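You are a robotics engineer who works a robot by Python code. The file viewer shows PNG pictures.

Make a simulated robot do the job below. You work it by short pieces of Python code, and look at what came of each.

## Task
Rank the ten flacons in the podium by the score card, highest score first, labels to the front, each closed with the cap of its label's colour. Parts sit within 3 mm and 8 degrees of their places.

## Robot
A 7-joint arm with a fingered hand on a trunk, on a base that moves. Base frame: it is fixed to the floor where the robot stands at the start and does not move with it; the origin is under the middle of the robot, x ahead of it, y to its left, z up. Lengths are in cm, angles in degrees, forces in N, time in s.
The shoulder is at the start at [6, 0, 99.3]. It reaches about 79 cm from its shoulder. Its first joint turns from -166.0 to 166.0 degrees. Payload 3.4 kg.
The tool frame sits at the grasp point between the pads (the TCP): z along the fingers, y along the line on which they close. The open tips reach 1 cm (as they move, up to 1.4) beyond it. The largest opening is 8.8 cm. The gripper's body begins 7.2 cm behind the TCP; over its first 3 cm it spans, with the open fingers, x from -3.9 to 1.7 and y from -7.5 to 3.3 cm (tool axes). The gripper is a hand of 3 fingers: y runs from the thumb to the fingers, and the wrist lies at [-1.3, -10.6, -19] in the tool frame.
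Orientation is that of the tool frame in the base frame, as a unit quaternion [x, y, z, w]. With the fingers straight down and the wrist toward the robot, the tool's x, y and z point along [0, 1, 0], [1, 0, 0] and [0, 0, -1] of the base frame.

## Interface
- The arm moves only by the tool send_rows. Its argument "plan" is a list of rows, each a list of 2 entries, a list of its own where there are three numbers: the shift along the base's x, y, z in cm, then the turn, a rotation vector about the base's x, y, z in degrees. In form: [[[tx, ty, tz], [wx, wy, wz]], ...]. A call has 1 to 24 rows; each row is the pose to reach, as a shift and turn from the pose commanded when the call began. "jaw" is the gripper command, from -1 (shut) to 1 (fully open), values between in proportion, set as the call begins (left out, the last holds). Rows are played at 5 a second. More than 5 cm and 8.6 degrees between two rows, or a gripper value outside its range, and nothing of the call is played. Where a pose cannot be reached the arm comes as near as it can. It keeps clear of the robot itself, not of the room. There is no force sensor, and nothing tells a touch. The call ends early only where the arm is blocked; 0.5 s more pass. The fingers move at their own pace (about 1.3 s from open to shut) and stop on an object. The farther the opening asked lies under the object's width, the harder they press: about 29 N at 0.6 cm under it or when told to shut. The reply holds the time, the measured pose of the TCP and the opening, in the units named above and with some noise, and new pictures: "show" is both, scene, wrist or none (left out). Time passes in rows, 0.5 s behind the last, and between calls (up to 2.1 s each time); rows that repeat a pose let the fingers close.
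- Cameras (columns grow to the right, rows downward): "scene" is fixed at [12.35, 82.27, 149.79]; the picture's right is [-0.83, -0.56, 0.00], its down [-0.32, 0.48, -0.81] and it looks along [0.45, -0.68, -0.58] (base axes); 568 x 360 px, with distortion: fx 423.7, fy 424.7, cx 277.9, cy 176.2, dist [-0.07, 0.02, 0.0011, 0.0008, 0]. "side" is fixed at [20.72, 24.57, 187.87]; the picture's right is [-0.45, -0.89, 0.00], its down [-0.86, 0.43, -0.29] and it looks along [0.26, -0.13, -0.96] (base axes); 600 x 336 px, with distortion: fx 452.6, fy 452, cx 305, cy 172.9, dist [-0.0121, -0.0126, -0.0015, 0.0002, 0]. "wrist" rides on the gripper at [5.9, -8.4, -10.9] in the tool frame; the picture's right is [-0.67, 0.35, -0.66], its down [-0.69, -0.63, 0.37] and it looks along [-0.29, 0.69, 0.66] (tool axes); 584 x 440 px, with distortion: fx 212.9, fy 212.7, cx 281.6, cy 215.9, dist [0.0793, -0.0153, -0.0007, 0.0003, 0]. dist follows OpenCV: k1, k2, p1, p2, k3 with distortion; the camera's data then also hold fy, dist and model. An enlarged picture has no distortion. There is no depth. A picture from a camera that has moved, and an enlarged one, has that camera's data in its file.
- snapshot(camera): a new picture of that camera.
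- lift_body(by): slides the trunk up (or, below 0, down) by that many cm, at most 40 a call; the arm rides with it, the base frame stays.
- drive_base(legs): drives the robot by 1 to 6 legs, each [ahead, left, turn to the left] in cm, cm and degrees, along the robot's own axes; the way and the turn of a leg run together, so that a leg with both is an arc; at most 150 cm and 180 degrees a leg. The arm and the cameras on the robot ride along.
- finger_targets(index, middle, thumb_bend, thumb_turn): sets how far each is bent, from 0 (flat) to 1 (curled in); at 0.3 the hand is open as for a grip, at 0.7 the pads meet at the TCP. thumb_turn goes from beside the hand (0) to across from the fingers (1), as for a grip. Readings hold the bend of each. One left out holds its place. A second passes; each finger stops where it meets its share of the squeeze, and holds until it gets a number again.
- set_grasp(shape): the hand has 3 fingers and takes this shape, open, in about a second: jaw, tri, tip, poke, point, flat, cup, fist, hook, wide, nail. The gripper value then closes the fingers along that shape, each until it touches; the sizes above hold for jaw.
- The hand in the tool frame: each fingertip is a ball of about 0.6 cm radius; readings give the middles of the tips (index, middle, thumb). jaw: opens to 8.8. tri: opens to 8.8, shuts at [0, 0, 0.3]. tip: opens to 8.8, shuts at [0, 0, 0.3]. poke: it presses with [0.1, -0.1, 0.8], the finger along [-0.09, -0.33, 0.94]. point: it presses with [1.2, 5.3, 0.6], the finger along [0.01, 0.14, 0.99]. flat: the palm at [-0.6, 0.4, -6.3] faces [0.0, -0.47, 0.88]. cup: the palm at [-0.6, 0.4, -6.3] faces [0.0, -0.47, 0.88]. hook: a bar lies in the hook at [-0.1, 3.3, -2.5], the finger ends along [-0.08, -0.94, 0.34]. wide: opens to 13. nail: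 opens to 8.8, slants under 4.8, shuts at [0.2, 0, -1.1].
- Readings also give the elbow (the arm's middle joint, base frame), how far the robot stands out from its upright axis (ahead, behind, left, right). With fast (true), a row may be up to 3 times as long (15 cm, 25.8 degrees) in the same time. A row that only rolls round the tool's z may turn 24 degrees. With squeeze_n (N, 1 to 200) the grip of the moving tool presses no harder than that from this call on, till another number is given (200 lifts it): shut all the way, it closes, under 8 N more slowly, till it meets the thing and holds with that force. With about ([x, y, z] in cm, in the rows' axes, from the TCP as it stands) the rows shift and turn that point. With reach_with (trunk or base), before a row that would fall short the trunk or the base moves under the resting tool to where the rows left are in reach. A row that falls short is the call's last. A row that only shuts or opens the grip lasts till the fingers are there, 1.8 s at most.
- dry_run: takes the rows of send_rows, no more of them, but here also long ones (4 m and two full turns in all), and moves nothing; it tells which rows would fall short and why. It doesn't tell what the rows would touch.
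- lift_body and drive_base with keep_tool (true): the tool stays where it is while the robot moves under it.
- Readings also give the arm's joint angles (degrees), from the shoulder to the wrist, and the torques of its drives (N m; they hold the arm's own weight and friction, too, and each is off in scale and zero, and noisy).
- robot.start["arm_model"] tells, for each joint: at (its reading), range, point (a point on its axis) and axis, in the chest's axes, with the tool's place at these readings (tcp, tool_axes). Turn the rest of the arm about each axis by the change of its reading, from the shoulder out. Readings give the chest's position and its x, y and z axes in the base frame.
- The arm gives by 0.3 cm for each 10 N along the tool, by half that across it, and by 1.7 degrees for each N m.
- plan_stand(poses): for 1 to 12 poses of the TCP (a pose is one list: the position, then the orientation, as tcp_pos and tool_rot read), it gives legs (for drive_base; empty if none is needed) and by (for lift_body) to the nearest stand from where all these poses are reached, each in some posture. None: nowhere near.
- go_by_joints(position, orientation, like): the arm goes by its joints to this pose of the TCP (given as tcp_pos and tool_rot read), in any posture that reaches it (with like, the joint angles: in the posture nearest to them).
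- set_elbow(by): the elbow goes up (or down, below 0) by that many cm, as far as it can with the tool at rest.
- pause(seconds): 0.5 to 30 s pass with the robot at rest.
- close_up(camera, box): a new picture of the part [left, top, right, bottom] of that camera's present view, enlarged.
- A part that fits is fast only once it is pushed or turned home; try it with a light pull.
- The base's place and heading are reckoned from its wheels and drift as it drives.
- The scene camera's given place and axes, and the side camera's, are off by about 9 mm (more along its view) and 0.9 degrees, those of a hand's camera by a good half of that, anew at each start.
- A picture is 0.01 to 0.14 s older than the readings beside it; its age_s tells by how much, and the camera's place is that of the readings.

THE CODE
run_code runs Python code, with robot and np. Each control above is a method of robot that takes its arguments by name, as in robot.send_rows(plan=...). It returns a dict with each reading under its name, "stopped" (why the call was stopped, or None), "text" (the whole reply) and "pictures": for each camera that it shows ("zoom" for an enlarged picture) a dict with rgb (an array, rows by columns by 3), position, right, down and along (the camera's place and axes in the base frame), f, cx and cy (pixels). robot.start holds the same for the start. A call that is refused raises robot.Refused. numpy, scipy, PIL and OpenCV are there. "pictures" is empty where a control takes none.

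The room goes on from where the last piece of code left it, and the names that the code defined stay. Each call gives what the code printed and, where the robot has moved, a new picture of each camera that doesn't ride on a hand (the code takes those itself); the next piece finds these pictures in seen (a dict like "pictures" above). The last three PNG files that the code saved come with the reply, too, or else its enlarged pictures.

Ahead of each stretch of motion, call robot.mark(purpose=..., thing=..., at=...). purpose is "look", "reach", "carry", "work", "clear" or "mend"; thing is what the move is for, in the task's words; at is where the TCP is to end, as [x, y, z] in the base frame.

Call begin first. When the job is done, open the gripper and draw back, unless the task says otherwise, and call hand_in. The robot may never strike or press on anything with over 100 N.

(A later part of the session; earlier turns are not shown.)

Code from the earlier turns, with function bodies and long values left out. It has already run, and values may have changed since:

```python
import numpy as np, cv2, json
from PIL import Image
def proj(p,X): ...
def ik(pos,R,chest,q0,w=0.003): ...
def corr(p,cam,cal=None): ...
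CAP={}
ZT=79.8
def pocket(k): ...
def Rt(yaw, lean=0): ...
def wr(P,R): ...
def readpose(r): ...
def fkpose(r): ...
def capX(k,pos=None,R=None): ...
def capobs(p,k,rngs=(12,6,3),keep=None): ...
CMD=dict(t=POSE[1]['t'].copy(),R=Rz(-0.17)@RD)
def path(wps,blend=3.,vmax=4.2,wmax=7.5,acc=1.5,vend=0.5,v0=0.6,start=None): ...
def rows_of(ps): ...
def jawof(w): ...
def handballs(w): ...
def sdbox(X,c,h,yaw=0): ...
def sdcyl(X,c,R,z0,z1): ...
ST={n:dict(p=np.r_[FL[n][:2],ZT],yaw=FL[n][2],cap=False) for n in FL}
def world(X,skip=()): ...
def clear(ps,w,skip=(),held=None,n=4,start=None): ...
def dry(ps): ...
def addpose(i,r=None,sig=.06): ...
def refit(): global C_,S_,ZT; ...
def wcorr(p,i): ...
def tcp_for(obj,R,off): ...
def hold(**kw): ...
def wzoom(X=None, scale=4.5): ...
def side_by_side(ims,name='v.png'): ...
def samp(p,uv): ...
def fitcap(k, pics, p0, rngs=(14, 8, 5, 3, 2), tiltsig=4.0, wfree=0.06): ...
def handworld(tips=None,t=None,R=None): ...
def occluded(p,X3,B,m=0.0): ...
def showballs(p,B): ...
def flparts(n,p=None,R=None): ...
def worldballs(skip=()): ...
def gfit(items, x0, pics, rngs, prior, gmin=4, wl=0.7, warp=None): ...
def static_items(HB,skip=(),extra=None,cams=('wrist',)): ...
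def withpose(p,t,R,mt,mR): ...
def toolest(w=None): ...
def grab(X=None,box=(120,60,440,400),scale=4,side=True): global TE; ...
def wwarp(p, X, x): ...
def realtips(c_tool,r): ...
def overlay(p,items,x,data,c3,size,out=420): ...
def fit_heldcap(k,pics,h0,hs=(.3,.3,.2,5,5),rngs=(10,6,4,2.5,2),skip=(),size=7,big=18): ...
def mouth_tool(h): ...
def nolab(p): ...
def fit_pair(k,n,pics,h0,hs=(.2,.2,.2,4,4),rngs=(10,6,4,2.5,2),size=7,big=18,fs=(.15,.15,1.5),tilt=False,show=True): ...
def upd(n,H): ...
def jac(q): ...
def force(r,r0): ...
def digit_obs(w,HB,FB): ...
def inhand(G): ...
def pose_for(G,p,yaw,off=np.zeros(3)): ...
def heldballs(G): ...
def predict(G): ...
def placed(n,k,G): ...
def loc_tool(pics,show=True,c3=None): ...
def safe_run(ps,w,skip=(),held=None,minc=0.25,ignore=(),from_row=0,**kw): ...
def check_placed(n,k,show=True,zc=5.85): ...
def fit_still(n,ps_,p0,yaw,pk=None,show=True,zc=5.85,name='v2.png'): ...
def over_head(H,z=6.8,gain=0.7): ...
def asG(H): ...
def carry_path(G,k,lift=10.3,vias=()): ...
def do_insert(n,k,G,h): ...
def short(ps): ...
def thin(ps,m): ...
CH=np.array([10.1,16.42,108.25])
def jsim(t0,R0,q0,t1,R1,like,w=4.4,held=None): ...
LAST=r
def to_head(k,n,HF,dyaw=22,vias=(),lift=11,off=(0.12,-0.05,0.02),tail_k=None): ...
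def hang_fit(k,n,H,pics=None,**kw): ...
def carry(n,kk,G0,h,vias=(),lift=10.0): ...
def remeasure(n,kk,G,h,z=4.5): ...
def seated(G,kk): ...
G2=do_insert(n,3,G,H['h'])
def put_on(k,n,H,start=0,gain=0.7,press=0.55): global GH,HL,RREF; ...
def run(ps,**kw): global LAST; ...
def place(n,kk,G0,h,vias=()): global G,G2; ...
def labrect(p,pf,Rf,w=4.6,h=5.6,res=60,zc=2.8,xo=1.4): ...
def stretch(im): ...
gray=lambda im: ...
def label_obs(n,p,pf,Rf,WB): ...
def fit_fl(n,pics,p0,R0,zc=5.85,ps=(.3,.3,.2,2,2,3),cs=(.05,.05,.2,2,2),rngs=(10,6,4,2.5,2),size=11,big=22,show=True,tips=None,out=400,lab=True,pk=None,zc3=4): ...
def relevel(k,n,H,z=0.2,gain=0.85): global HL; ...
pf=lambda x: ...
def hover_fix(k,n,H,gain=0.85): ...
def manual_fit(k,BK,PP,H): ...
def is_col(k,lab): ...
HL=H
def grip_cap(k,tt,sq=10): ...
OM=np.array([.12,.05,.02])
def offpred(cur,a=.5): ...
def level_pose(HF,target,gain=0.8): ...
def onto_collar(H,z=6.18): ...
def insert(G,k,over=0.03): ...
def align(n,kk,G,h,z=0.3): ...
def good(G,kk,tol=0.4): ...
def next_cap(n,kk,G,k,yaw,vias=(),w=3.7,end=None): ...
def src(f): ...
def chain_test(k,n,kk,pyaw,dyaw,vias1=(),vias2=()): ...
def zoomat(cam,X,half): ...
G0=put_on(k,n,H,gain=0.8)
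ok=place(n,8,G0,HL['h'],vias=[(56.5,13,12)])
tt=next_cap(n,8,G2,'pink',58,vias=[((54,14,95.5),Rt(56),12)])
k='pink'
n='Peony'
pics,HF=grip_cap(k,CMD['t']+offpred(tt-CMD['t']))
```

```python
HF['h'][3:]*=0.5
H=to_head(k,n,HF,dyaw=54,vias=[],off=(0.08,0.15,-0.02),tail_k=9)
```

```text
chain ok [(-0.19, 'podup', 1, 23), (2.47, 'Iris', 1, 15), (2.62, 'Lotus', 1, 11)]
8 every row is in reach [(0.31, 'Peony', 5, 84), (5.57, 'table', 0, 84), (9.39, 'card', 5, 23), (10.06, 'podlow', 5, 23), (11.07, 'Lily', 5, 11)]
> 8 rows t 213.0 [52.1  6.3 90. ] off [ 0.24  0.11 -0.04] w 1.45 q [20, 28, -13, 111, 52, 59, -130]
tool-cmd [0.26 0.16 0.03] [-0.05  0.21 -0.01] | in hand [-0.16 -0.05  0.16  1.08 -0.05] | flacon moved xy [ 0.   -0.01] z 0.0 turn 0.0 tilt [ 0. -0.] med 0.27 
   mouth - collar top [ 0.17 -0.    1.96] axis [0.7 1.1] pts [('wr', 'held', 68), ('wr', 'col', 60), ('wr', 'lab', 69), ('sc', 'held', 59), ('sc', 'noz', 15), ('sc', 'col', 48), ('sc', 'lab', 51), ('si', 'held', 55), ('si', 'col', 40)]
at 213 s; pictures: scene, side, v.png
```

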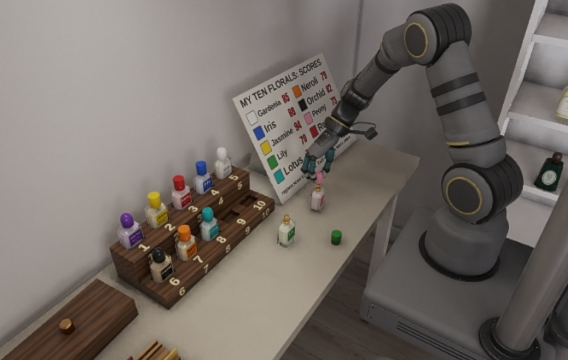

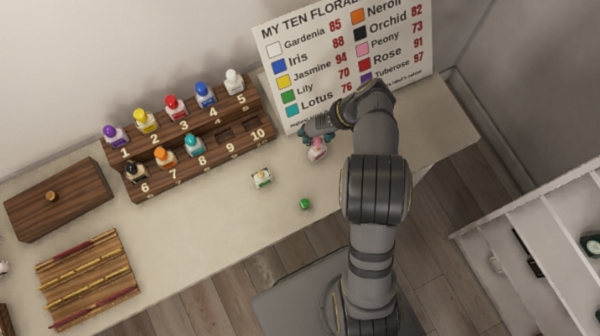

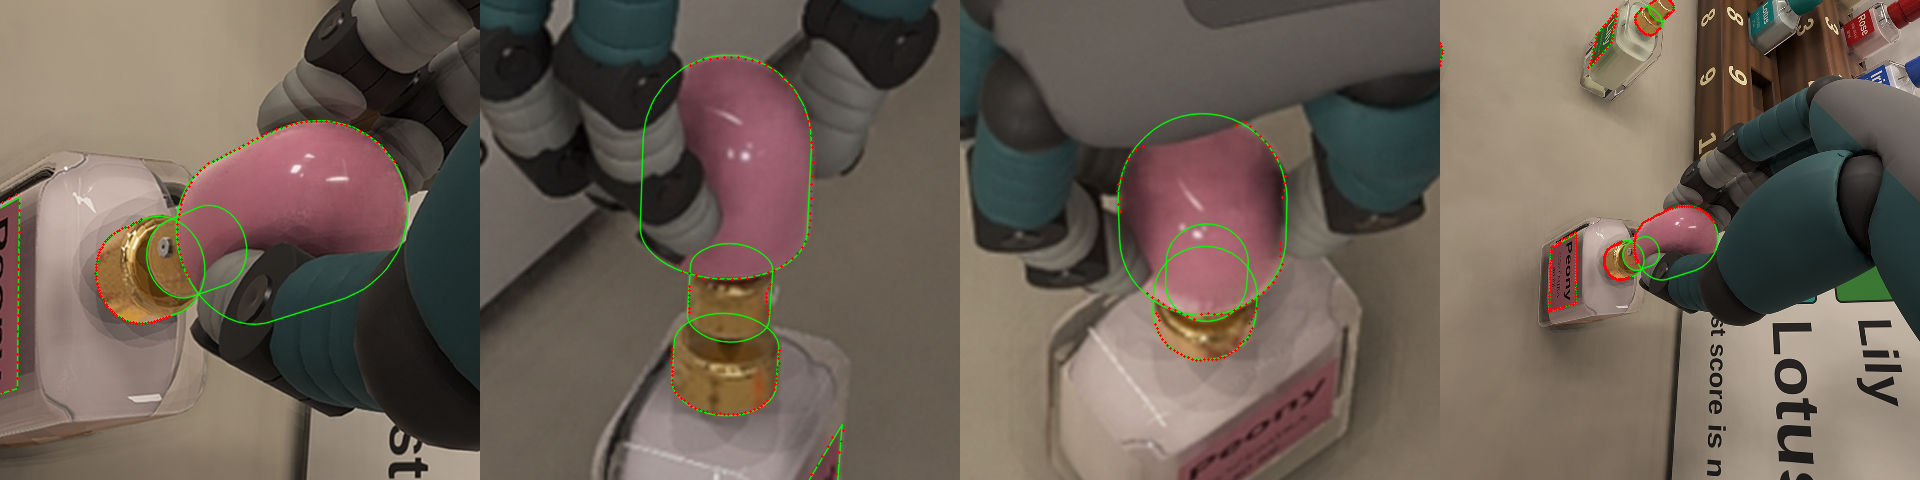

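```python
G0=put_on(k,n,H,gain=0.5)
```

```text
> 5 rows t 214.6 [52.   6.3 88.4] off [0.13 0.08 0.06] w 1.46 q [21, 30, -12, 111, 54, 58, -133]
F 0.2
tool-cmd [0.14 0.07 0.11] [-0.19  0.28 -0.03] | in hand [-0.14 -0.05  0.18  1.52  0.07] | flacon moved xy [0.02 0.  ] z 0.0 turn 0.2 tilt [ 0. -0.] med 0.21 
   mouth - collar top [-0.1  -0.04  0.37] axis [0.9 0.8] pts [('wr', 'held', 68), ('wr', 'col', 23), ('wr', 'lab', 74), ('sc', 'held', 58), ('sc', 'col', 37), ('sc', 'lab', 53), ('si', 'held', 52)]
> 3 rows t 215.6 [52.1  6.4 87.7] off [ 0.07 -0.01  0.15] w 1.46 q [20, 31, -14, 111, 55, 58, -134]
F 0.6
tool-cmd [0.12 0.07 0.21] [-0.12  0.28 -0.03] | in hand [-0.14 -0.05  0.18  1.12  0.16] | flacon moved xy [0.02 0.01] z 0.0 turn 0.2 tilt [ 0. -0.] med 0.21 
   mouth - collar top [-0.01 -0.   -0.21] axis [0.8 0.4] pts [('wr', 'held', 70), ('wr', 'lab', 76), ('sc', 'held', 57), ('sc', 'col', 16), ('sc', 'lab', 52), ('si', 'held', 56)]
> 3 rows t 216.5 [52.2  6.4 86.7] off [ 0.05 -0.02  0.45] w 1.52 q [20, 32, -13, 111, 56, 58, -135]
F 9.4
tool-cmd [0.08 0.12 0.58] [-0.21  0.3   0.  ] | in hand [-0.1  -0.08  0.04  0.53  0.35] | flacon moved xy [0.01 0.03] z -0.0 turn 0.3 tilt [ 0. -0.] med 0.24 
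   mouth - collar top [-0.08  0.03 -0.67] axis [ 0.5 -0.2] pts [('wr', 'held', 66), ('wr', 'lab', 78), ('sc', 'held', 55), ('sc', 'lab', 52), ('si', 'held', 55)]
> 2 rows t 217.3 [52.2  6.4 87.7] off [ 0.13  0.   -0.08] w 1.48 q [20, 32, -13, 111, 55, 58, -134]
F -1.4
tool-cmd [ 0.21  0.1  -0.02] | flacon [52.46  6.32 80.4 ] yaw 11.0 lean [-0.1  0.2] sd [0.3 0.1 0.2] in hand [-0.17 -0.12  3.32] cap off [-0.01  0.04] mouth z 5.83 tilt [0.  0.3] med 0.21 ['wrc68', 'wrl116', 'scc57', 'scl74', 'sic61', 'sil76'] digits 0 []
cap fast, flacon lifted by 0.3
at 217 s; pictures: scene, side, v1.png, v.png
```

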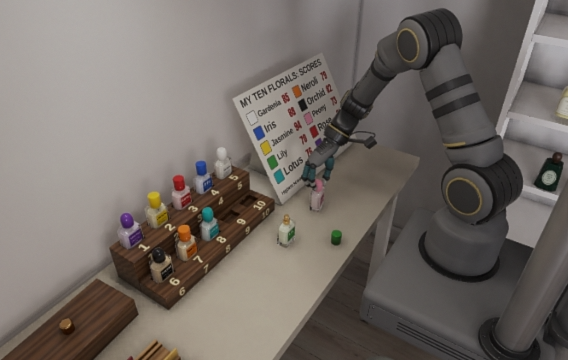

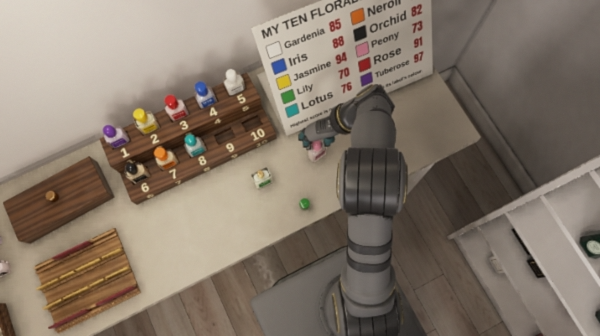

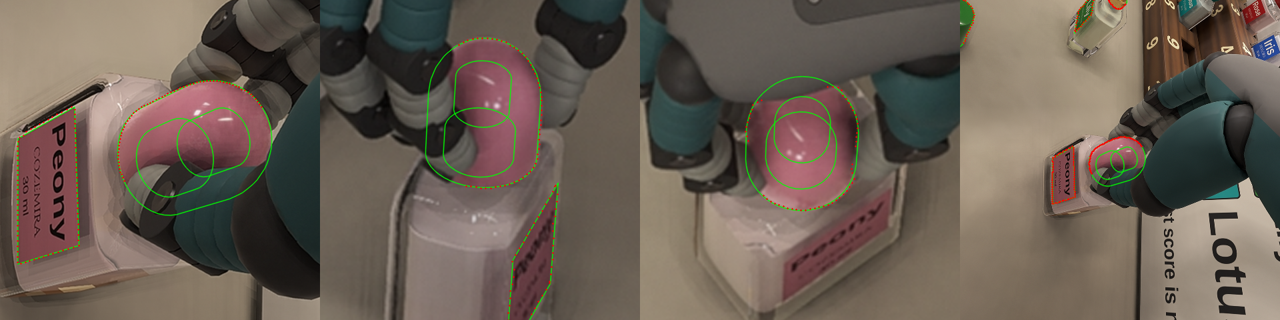

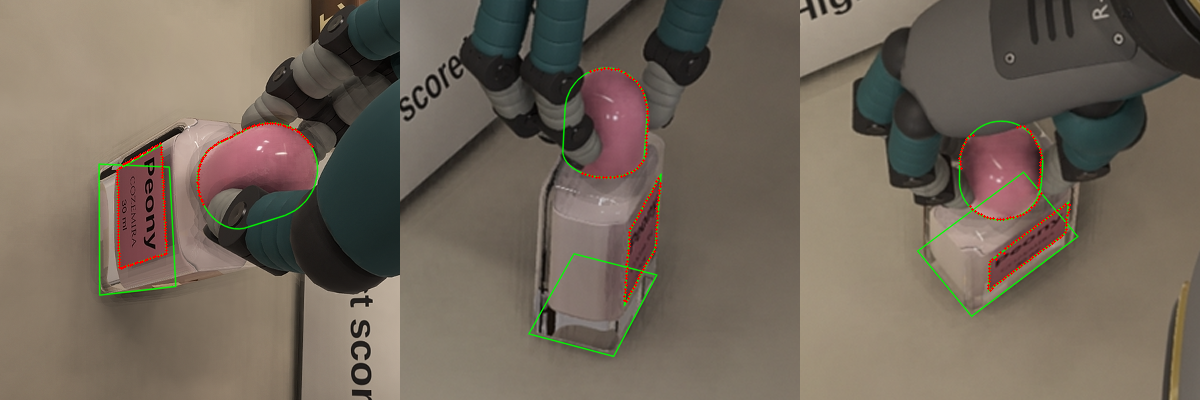

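```python
ok=place(n,9,G0,HL['h'])
print(ok)
```

```text
13 every row is in reach [(0.6, 'podlow', 11, 84), (1.47, 'podup', 9, 96), (1.68, 'table', 0, 90), (3.17, 'Iris', 11, 17), (3.22, 'Lotus', 9, 90)]
> 13 rows t 220.4 [65.9 24.8 91.6] off [ 0.22 -0.14  0.12] w 1.47 q [-3, 36, -6, 92, 55, 42, -93]
tool-cmd [ 0.27 -0.09  0.06] | flacon [65.95 24.51 84.29] yaw 0.8 lean [ 3.1 -0.3] sd [0.3 0.2 0.2] in hand [-0.17 -0.16  3.36] cap off [-0.09  0.02] mouth z 5.91 tilt [-0.  -2.4] med 0.33 ['wrc66', 'wrl119', 'scc80', 'scl94', 'sic47', 'sil87'] digits 6 []
   base - pocket top [-0.11 -0.12  0.62]
> 2 rows t 221.3 [65.7 24.8 91.3] off [ 0.17 -0.04  0.11] w 1.47 q [-2, 34, -4, 97, 59, 36, -98]
tool-cmd [ 0.27 -0.03  0.02] | flacon [66.11 24.62 84.01] yaw -0.3 lean [ 0.1 -0. ] sd [0.3 0.2 0.2] in hand [-0.16 -0.17  3.36] cap off [-0.09  0.01] mouth z 5.91 tilt [-0.1 -2.1] med 0.34 ['wrc67', 'wrl118', 'scc76', 'scl93', 'sic47', 'sil82'] digits 6 []
   base - pocket top [0.05 0.   0.33]
> 5 rows t 222.6 [65.7 24.8 89.7] off [0.01 0.04 0.06] w 1.47 q [0, 36, -2, 98, 62, 35, -103]
F 0.8
tool-cmd [0.07 0.09 0.03] | flacon [66.1  24.72 82.45] yaw 0.1 lean [-2.6  0. ] sd [0.3 0.1 0.2] in hand [-0.14 -0.17  3.25] cap off [0.01 0.01] mouth z 5.8 tilt [0.5 0.2] med 0.25 ['wrc68', 'wrl118', 'scc81', 'scl93', 'sic44', 'sil80'] digits 5 []
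   base - pocket top [ 0.04  0.09 -1.23]
seated True
True
at 223 s; pictures: scene, side, v.png
```

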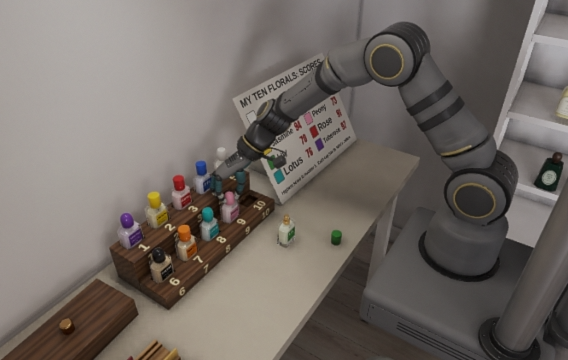

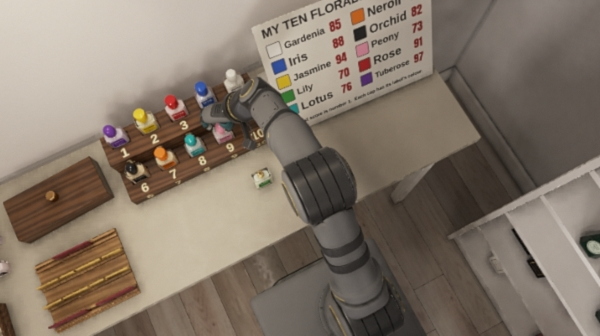

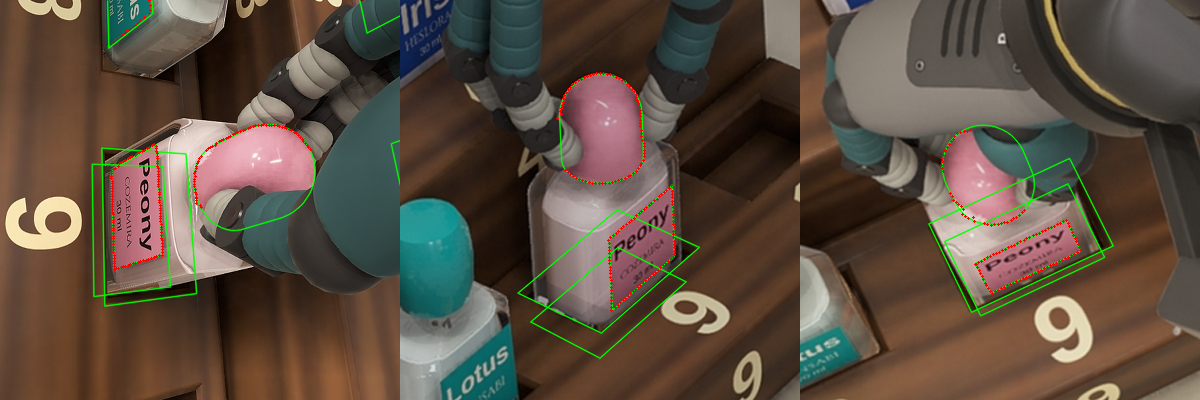

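```python
CAPOFF=np.array([-0.08,0,1.75])
def chain2(pyaw,via,dyaw=54):
    R=Rt(pyaw);g=tcp_for(np.r_[CAP['green'][:2],ZT],R,CAPOFF)
    ps=path([(CMD['t']+[0,0,1.],CMD['R'],.5),(CMD['t']+[0,0,6],CMD['R'],3)]+via+[(g+[0,0,12],R,6),(g+[0,0,3],R)],vmax=4.8,acc=2,vend=.3)
    f=ST['Lily']['p'];Rf=Rt(dyaw)
    tail=[(g,R),(g+[0,0,5],R),(g+[2,1,10],Rt(pyaw-5)),(f+[0,0,11.5],Rf),(f+[0,0,7],Rf),(f+[0,0,17],Rf),(pocket(10)+[0,0,13],Rf),(pocket(10)+[0,0,6.1],Rf)]
    return len(ps),short(thin(ps,min(len(ps),16))+tail),clear(ps,3.7,['green'],n=3)
for py in (55,62,70,78,85):
    print(py,chain2(py,[]))
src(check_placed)
ims=[]
for X0,which in ((ST['Lily']['p']+[0,0,4],'f'),(np.r_[CAP['green'][:2],ZT+1.4],'c')):
  for c_ in ('scene','side'):
    p=corr(zoomat(c_,X0),c_);S=2
    im=cv2.resize(p['rgb'],None,fx=S,fy=S,interpolation=cv2.INTER_CUBIC)
    for X in (flparts('Lily')[:3] if which=='f' else [capX('green',np.r_[CAP['green'][:2],ZT])]):
        uv=proj(p,X);hull=cv2.convexHull((uv*S+S/2-.5).astype(np.float32)).round().astype(int);cv2.polylines(im,[hull],True,(255,0,255),1)
    c0=(proj(p,X0[None])[0]*S).astype(int)
    ims.append(np.array(Image.fromarray(im).crop((c0[0]-240,c0[1]-240,c0[0]+240,c0[1]+240))))
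Image.fromarray(np.hstack(ims)).save('v.png')
```

```text
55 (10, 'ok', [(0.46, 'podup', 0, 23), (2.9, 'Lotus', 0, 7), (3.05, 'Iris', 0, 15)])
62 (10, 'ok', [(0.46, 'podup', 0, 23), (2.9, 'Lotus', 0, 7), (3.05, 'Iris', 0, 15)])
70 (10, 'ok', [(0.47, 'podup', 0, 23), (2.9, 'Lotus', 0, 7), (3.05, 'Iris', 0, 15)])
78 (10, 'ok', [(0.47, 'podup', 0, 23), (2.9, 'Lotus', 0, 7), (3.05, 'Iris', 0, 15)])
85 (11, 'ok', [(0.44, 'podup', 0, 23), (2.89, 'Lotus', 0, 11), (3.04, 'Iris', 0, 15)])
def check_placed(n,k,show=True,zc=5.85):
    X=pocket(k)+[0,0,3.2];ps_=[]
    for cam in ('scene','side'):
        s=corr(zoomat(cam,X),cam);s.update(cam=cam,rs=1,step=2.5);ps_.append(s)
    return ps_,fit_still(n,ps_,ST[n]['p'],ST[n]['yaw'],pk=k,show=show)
at 223 s; pictures: scene, side, v.png
```

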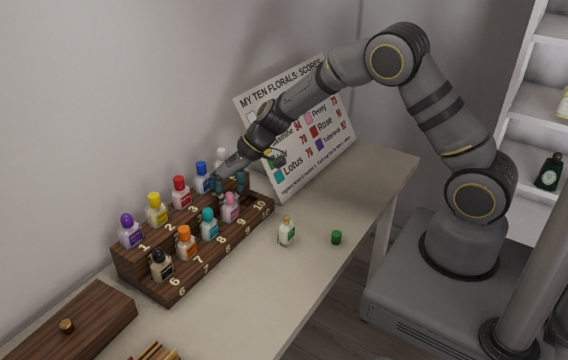

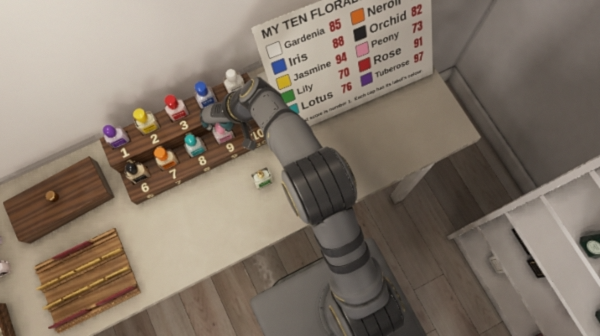

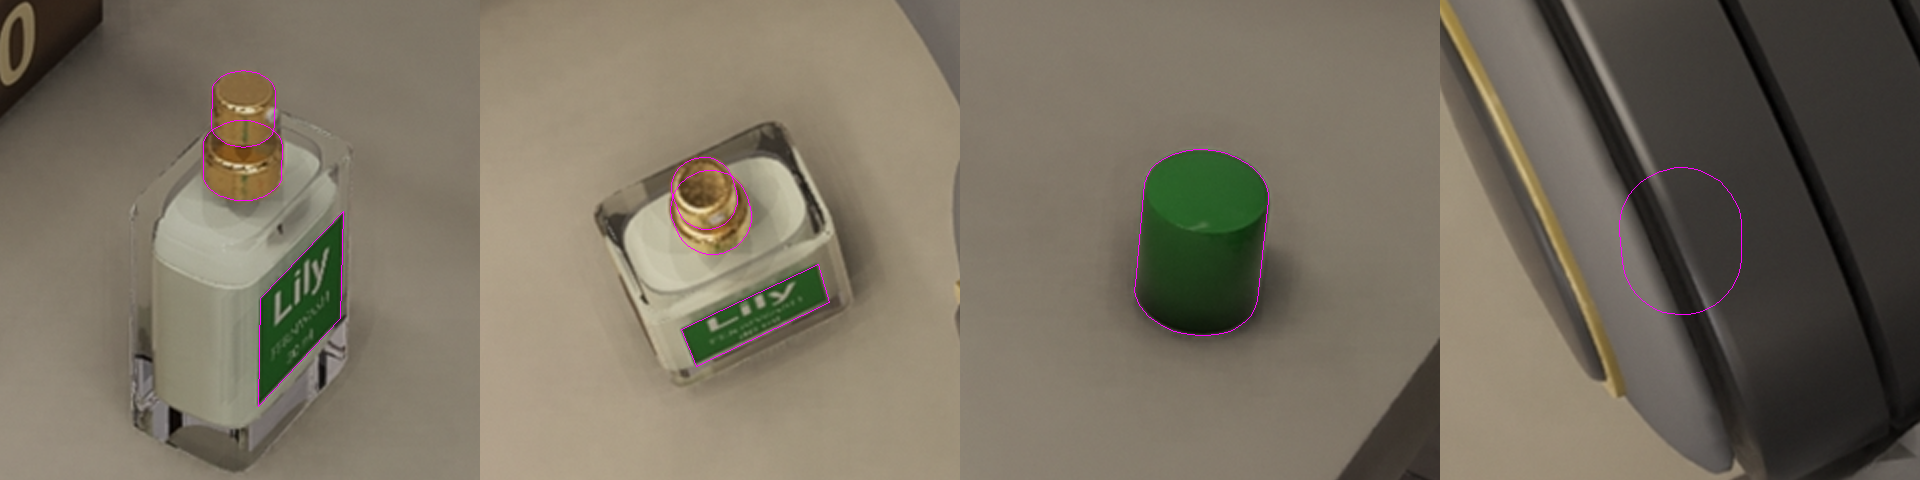

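```python
for py in (58,64,70,76,82):
    R=Rt(py);g=tcp_for(np.r_[CAP['green'][:2],ZT],R,CAPOFF)
    ps=path([(CMD['t']+[0,0,1.],CMD['R'],.5),(CMD['t']+[0,0,6],CMD['R'],3),(g+[0,0,12],R,6),(g+[0,0,3],R),(g,R)],vmax=2,acc=2,vend=.3)
    q=np.array(LAST['joint angles'],float);Q=[]
    for t,R_ in ps: q,e=ik(t,R_,CH,q);Q.append(q)
    Q=np.array(Q);print(py,Q[-1].round(0),'max q4',Q[:,3].max().round(0),'min q7',Q[:,6].min().round(0),'min q6',Q[:,5].min().round(0))
print(robot.dry_run(plan=rows_of(thin(ps,20)))['text'][:600])
```

```text
58 [  17.   25.  -10.  142.   81.   42. -161.] max q4 145.0 min q7 -161.0 min q6 36.0
64 [  17.   26.  -10.  140.   75.   43. -160.] max q4 142.0 min q7 -160.0 min q6 36.0
70 [  18.   27.   -9.  138.   69.   45. -159.] max q4 140.0 min q7 -159.0 min q6 36.0
76 [  18.   28.   -8.  135.   63.   46. -158.] max q4 138.0 min q7 -158.0 min q6 36.0
82 [  17.   29.   -8.  133.   58.   48. -158.] max q4 135.0 min q7 -158.0 min q6 36.0
every row is in reach
fingertips at the last pose, as now bent (base frame): [[41.8, 16.1, 81.5], [43.3, 15.9, 81.5], [42.0, 13.3, 81.6]]
at 223 s; pictures: scene, side
```

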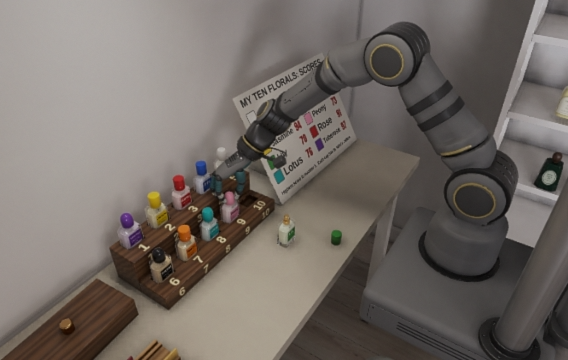

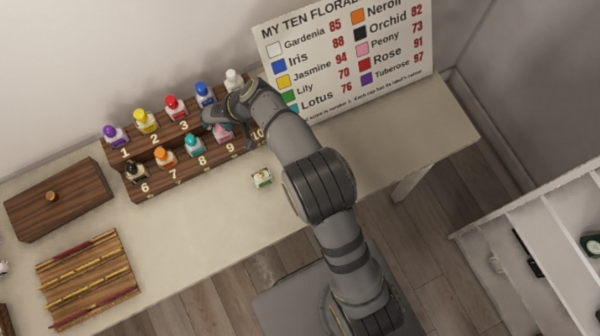

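```python
tt=next_cap(n,9,G2,'green',72)
print(tt-CMD['t'])
```

```text
chain ok [(0.39, 'Peony', 0, 23), (0.48, 'podup', 0, 23), (2.93, 'Lotus', 0, 7), (3.06, 'Iris', 0, 15)] [(0.68, 'table', 0, 11), (5.75, 'Lily', 0, 15), (15.8, 'podlow', 0, 15)]
> 1 rows t 224.2 [65.7 24.8 89.7] off [0.02 0.05 0.12] w 3.43 q [0, 36, -2, 98, 62, 35, -103]
10 every row is in reach [(0.39, 'Peony', 0, 23), (0.48, 'podup', 0, 23), (1.2, 'green', 9, 11), (2.93, 'Lotus', 0, 7), (3.06, 'Iris', 0, 15)]
> 10 rows t 226.7 [42.  14.8 84.8] off [0.11 0.17 0.12] w 3.43 q [18, 20, -8, 138, 61, 47, -151]
tool-cmd [0.06 0.26 0.17] corr [ 0.01  0.06  0.05 -0.01 -0.01 -0.  ] med 0.24 n 32
Peony base - pocket [ 0.06  0.08 -1.37] yaw 0.5 lean [-0. -0.] cap off [-0.02 -0.  ] mouth 5.82 tilt [-0.   0.8] med 0.21 [('sc', 'cap', 97), ('sc', 'lab', 92), ('si', 'cap', 86), ('si', 'lab', 82)]
[0.0591535  0.26413388 0.17476825]
at 227 s; pictures: scene, side, v2.png
```

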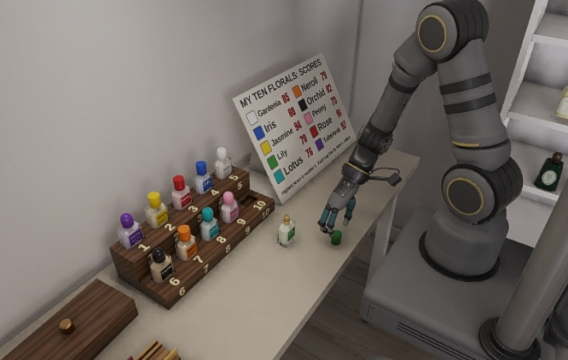

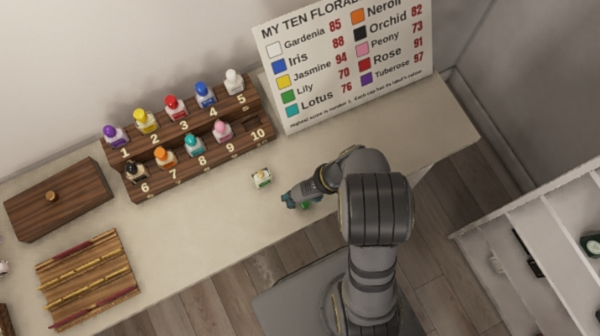

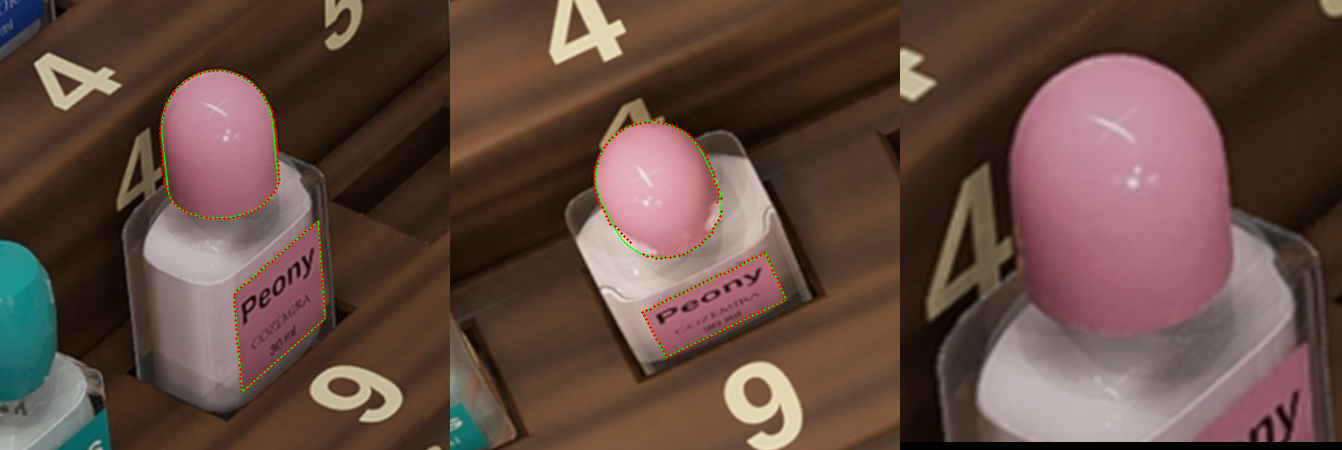

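```python
k='green';n='Lily'
pics,HF=grip_cap(k,CMD['t']+offpred(tt-CMD['t']))
print(HF['h'])
```

```text
4 every row is in reach [(0.6, 'table', 3, 11), (5.72, 'Lily', 2, 15), (15.76, 'podlow', 3, 15), (16.85, 'card', 3, 23), (19.97, 'Peony', 1, 15)]
> 4 rows t 227.9 [42.1 14.7 81.8] off [ 0.09 -0.01  0.14] w 4.14 q [17, 28, -9, 137, 66, 45, -158]
> 1 rows t 229.4 [42.1 14.7 81.8] off [ 0.11 -0.02  0.13] w 1.85 q [17, 28, -9, 137, 67, 45, -158]
[[0.56, 1.32, 0.31], [-0.86, 1.41, 0.3], [-0.03, -1.77, 0.2]]
tool corr [ 0.07  0.05  0.02 -0.01  0.   -0.  ] tool-cmd [0.17 0.09 0.16] | in hand [-0.05 -0.16  0.5  -0.66 -1.06] sd [0.04 0.08 0.09 0.59 0.44] med 0.32 
   mouth [42.27 14.62 80.12] axis [-1.  -0.3] pts [('wrist', 'held', 51), ('scene', 'held', 38), ('side', 'held', 20)]
[-0.05222243 -0.15949314  0.50041902 -0.65661686 -1.06380469]
at 229 s; pictures: scene, side, v.png
```

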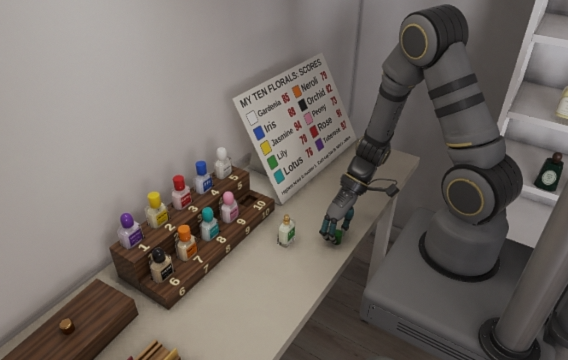

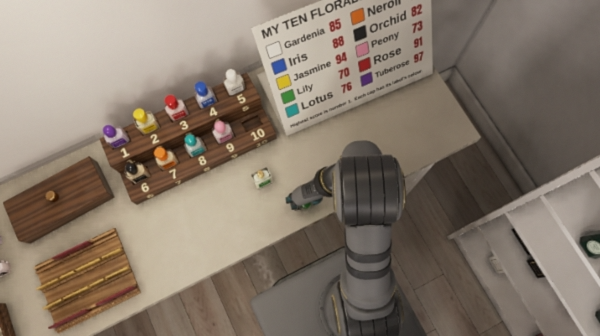

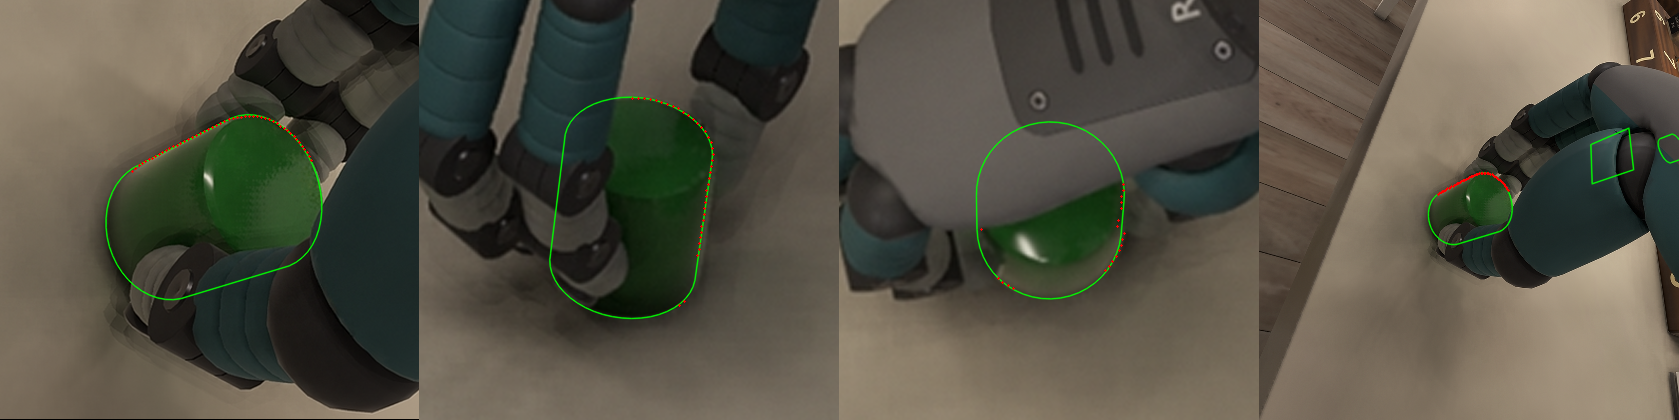

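```python
HF['h'][3:]*=0.5
H=to_head(k,n,HF,dyaw=55,vias=[],off=OM,tail_k=10)
```

```text
chain ok [(-0.17, 'podup', 1, 23), (2.54, 'Gardenia', 1, 15), (2.6, 'Peony', 1, 11)]
8 every row is in reach [(0.58, 'Lily', 5, 84), (4.9, 'table', 0, 84), (8.64, 'podlow', 5, 23), (9.37, 'Peony', 5, 15), (11.98, 'Lotus', 5, 15)]
> 8 rows t 231.5 [52.1 21.2 90.3] off [ 0.08 -0.12  0.03] w 1.66 q [5, 16, -4, 128, 66, 37, -119]
tool-cmd [ 0.07 -0.    0.04] [-0.02 -0.03  0.02] | in hand [-0.06 -0.12  0.49  0.02 -0.74] | flacon moved xy [ 0.04 -0.02] z 0.0 turn 0.1 tilt [ 0.  -0.4] med 0.23 
   mouth - collar top [-0.02 -0.02  1.93] axis [-0.6  0.4] pts [('wr', 'held', 82), ('wr', 'col', 59), ('wr', 'lab', 68), ('sc', 'held', 92), ('sc', 'noz', 8), ('sc', 'col', 52), ('sc', 'lab', 60), ('si', 'held', 42), ('si', 'col', 27)]
at 232 s; pictures: scene, side, v.png
```

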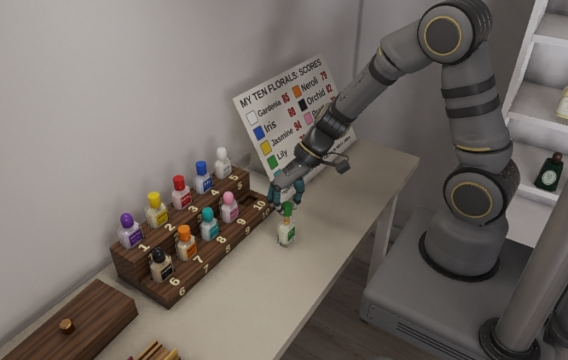

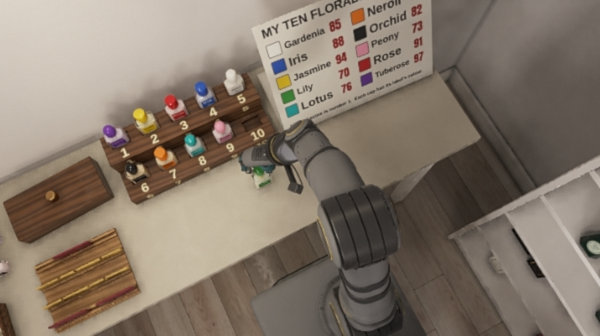

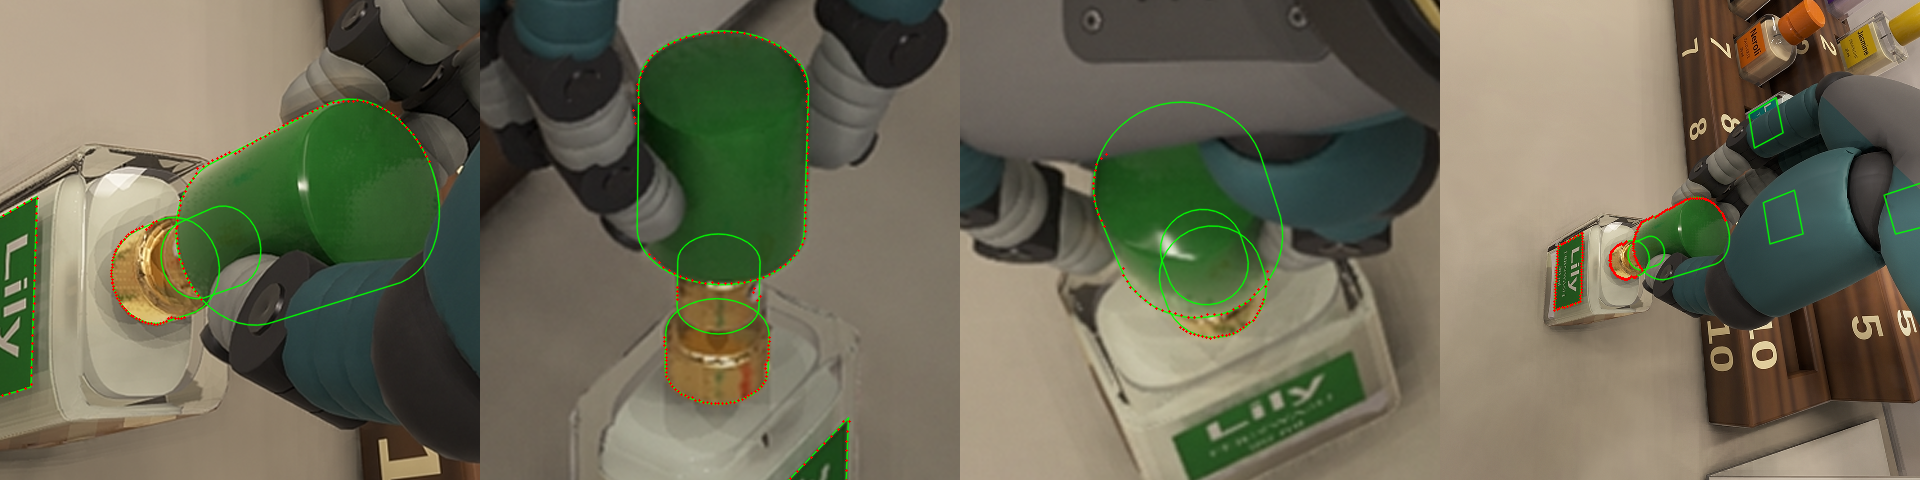

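```python
G0=put_on(k,n,H,gain=0.5)
```

```text
> 5 rows t 233.0 [52.1 21.2 88.7] off [-0.08 -0.2  -0.01] w 1.66 q [6, 19, -3, 129, 70, 36, -124]
F -0.8
tool-cmd [-0.07 -0.06  0.01] [ 0.08  0.02 -0.1 ] | in hand [-0.07 -0.09  0.53  0.2  -0.6 ] | flacon moved xy [ 0.01 -0.01] z -0.0 turn 0.0 tilt [ 0. -0.] med 0.23 
   mouth - collar top [-0.14 -0.07  0.25] axis [-0.4  0.4] pts [('wr', 'held', 84), ('wr', 'lab', 73), ('sc', 'held', 84), ('sc', 'col', 35), ('sc', 'lab', 61), ('si', 'held', 39)]
> 3 rows t 234.2 [52.2 21.2 88.1] off [ 0.02 -0.13  0.01] w 1.66 q [6, 20, -2, 128, 71, 36, -125]
F -0.4
tool-cmd [ 0.04 -0.05  0.05] [ 0.07  0.   -0.08] | in hand [-0.07 -0.09  0.53  0.65 -0.69] | flacon moved xy [ 0.01 -0.01] z -0.0 turn -0.0 tilt [ 0. -0.] med 0.27 
   mouth - collar top [ 0.04 -0.03 -0.28] axis [-0.2  0.7] pts [('wr', 'held', 83), ('wr', 'lab', 75), ('sc', 'held', 92), ('sc', 'lab', 61), ('si', 'held', 39)]
> 3 rows t 235.4 [52.1 21.3 87.2] off [ 0.1  -0.11  0.33] w 1.72 q [6, 21, -2, 128, 72, 36, -126]
F 6.3
tool-cmd [ 0.08 -0.06  0.36] [ 0.14  0.03 -0.12] | in hand [-0.07 -0.11  0.38  0.72 -2.35] | flacon moved xy [ 0.03 -0.02] z -0.0 turn -0.0 tilt [ 0. -0.] med 0.25 
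   mouth - collar top [ 0.03 -0.03 -0.72] axis [-1.2  1.4] pts [('wr', 'held', 80), ('wr', 'lab', 77), ('sc', 'held', 90), ('sc', 'lab', 61), ('si', 'held', 42)]
> 2 rows t 236.4 [52.1 21.3 88.3] off [ 0.11 -0.21  0.03] w 1.69 q [6, 20, -2, 128, 70, 36, -123]
F -1.6
tool-cmd [ 0.14 -0.14  0.03] | flacon [52.35 20.96 80.65] yaw -0.8 lean [-0.6 -0.4] sd [0.3 0.1 0.2] in hand [-0.17 -0.16  3.63] cap off [0.02 0.01] mouth z 5.82 tilt [-0.7 -0.5] med 0.19 ['wrc78', 'wrl113', 'scc95', 'scl90', 'sic46', 'sil76'] digits 0 []
cap fast, flacon lifted by 0.54
at 237 s; pictures: scene, side, v1.png, v.png
```

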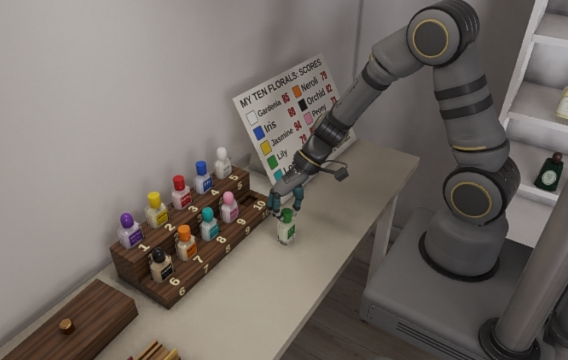

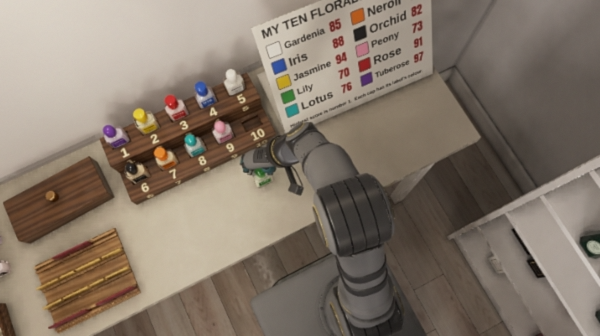

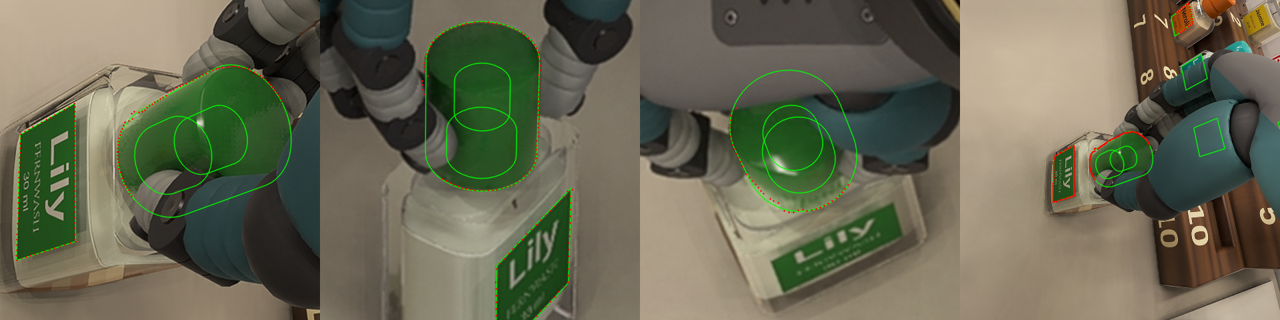

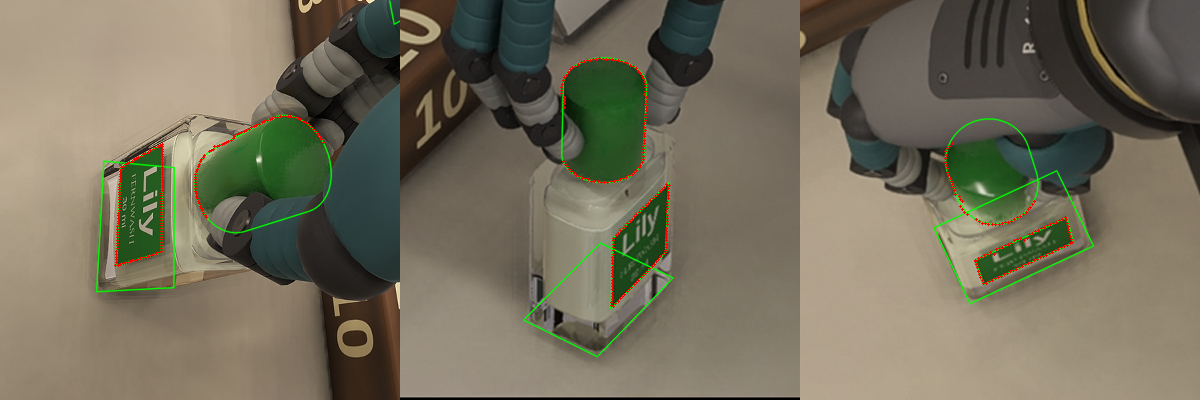

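```python
h=HL['h']
G=carry(n,10,G0,h,(),lift=7.5)
if not good(G,10): G=align(n,10,G,h,z=.35)
if good(G,10):
    G2=do_insert(n,10,G,h);print('seated',seated(G2,10))
else: print('CHECK align')
```

```text
9 every row is in reach [(0.6, 'podlow', 7, 84), (1.47, 'podup', 7, 93), (1.96, 'table', 0, 84), (2.63, 'Peony', 5, 99), (3.3, 'Gardenia', 7, 18)]
> 9 rows t 238.8 [65.9 17.4 91.9] off [ 0.08 -0.13 -0.  ] w 1.61 q [5, 39, -8, 88, 52, 50, -99]
tool-cmd [ 0.15  0.06 -0.12] | flacon [65.87 17.37 84.21] yaw 0.3 lean [ 1.4 -0.8] sd [0.3 0.1 0.2] in hand [-0.05 -0.19  3.58] cap off [0.02 0.02] mouth z 5.81 tilt [ 0.  -0.5] med 0.29 ['wrc83', 'wrl115', 'scc90', 'scl89', 'sic69', 'sil84'] digits 5 []
   base - pocket top [-0.2   0.15  0.54]
> 5 rows t 240.4 [66.  17.4 90. ] off [ 0.01 -0.04 -0.  ] w 1.61 q [5, 40, -6, 90, 54, 47, -103]
F 0.5
tool-cmd [0.   0.11 0.01] | flacon [66.01 17.22 82.37] yaw 0.1 lean [-0.4  0.5] sd [0.3 0.1 0.2] in hand [-0.08 -0.18  3.61] cap off [0.02 0.01] mouth z 5.82 tilt [-0.2 -0.6] med 0.22 ['wrc81', 'wrl115', 'scc89', 'scl88', 'sic62', 'sil81'] digits 4 []
   base - pocket top [-0.05 -0.   -1.31]
seated True
at 240 s; pictures: scene, side, v.png
```

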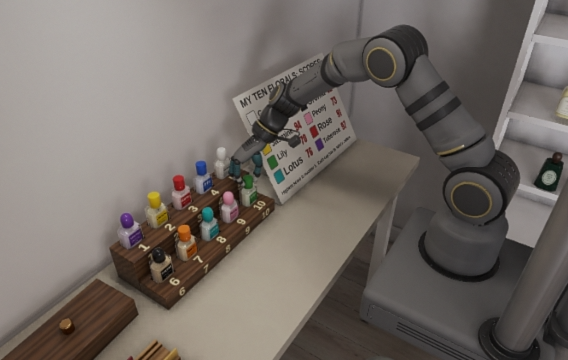

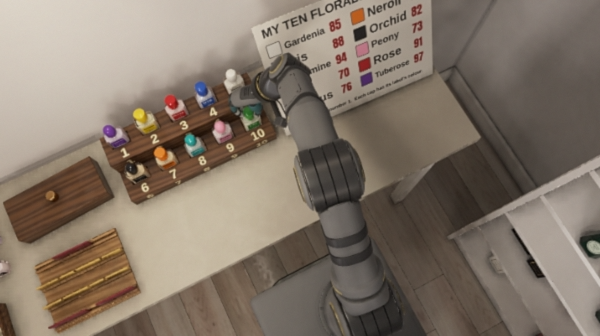

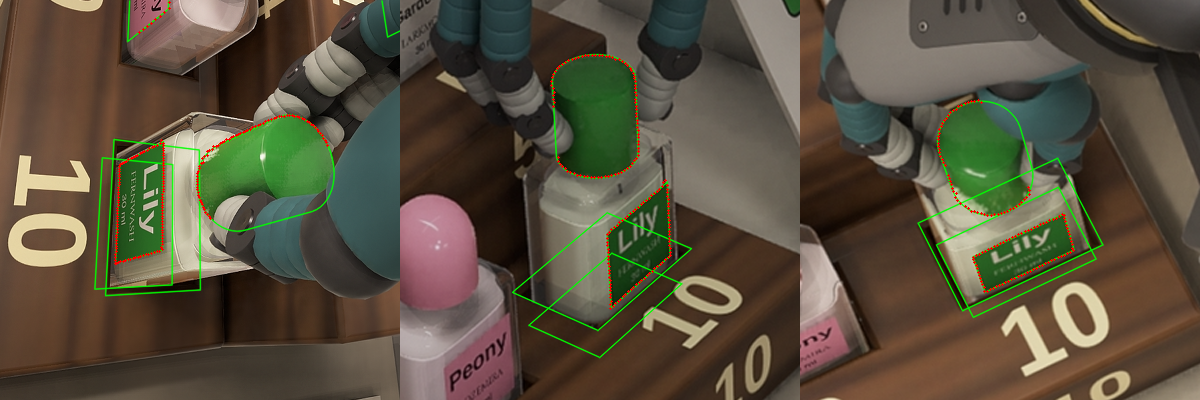

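```python
placed(n,10,G2)
hp=(G2['p']+G2['R']@[0,0,7.2]-G2['t'])@G2['Rt'];rel=CMD['t']+CMD['R']@[0,np.clip(hp[1]-.05,-.45,0),0]
R0=CMD['R'].copy();endp=np.array([50.,11.,102.])
p1=path([(rel+[0,0,1.],R0,.5),(rel+[0,0,6],R0,2),(rel+[-3,-1,8],R0)],vmax=4.8,acc=2,vend=1.5)
st=dict(t=p1[-1][0],R=R0)
p2=path([(endp,Rt(58))],vmax=4.6,acc=2,vend=.4,v0=1.5,start=st)
c1=clear(p1,3.7);c2=clear(p2,8.8,start=st);s_=short(p1+p2);print(s_,c1,c2)
assert s_=='ok' and c1[0][0]>0 and c2[0][0]>1
robot.mark(purpose='clear',thing='Lily flacon',at=endp.tolist())
r=hold(jaw=jawof(3.7));assert r['width']>3.2
safe_run(p1,3.7,minc=0.)
safe_run(p2,8.8,minc=1.,jaw=1)
print(LAST['width'])
```

```text
ok [(0.4, 'Lily', 0, 11), (0.42, 'podup', 0, 23), (2.85, 'Gardenia', 0, 15), (2.92, 'Peony', 0, 7)] [(6.39, 'Lily', 0, 23), (6.59, 'Gardenia', 0, 23), (7.02, 'Peony', 0, 11), (7.62, 'Iris', 0, 21)]
> 1 rows t 241.7 [66.  17.4 90. ] off [ 0.05 -0.06  0.  ] w 3.5 q [5, 40, -6, 90, 54, 47, -103]
4 every row is in reach [(0.4, 'Lily', 0, 11), (0.42, 'podup', 0, 23), (2.85, 'Gardenia', 0, 15), (2.92, 'Peony', 0, 7), (3.36, 'Iris', 0, 15)]
> 4 rows t 243.1 [62.8 16.2 98. ] off [-0.21 -0.11 -0.02] w 3.52 q [5, 26, -9, 96, 48, 54, -97]
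5 every row is in reach [(6.39, 'Lily', 0, 23), (6.59, 'Gardenia', 0, 23), (7.02, 'Peony', 0, 11), (7.62, 'Iris', 0, 21), (8.47, 'podup', 0, 23)]
> 5 rows t 244.6 [ 50.  11. 102.] off [-0.4  -0.11  0.05] w 7.97 q [13, 2, -14, 120, 43, 63, -107]
7.97
at 245 s; pictures: scene, side
```

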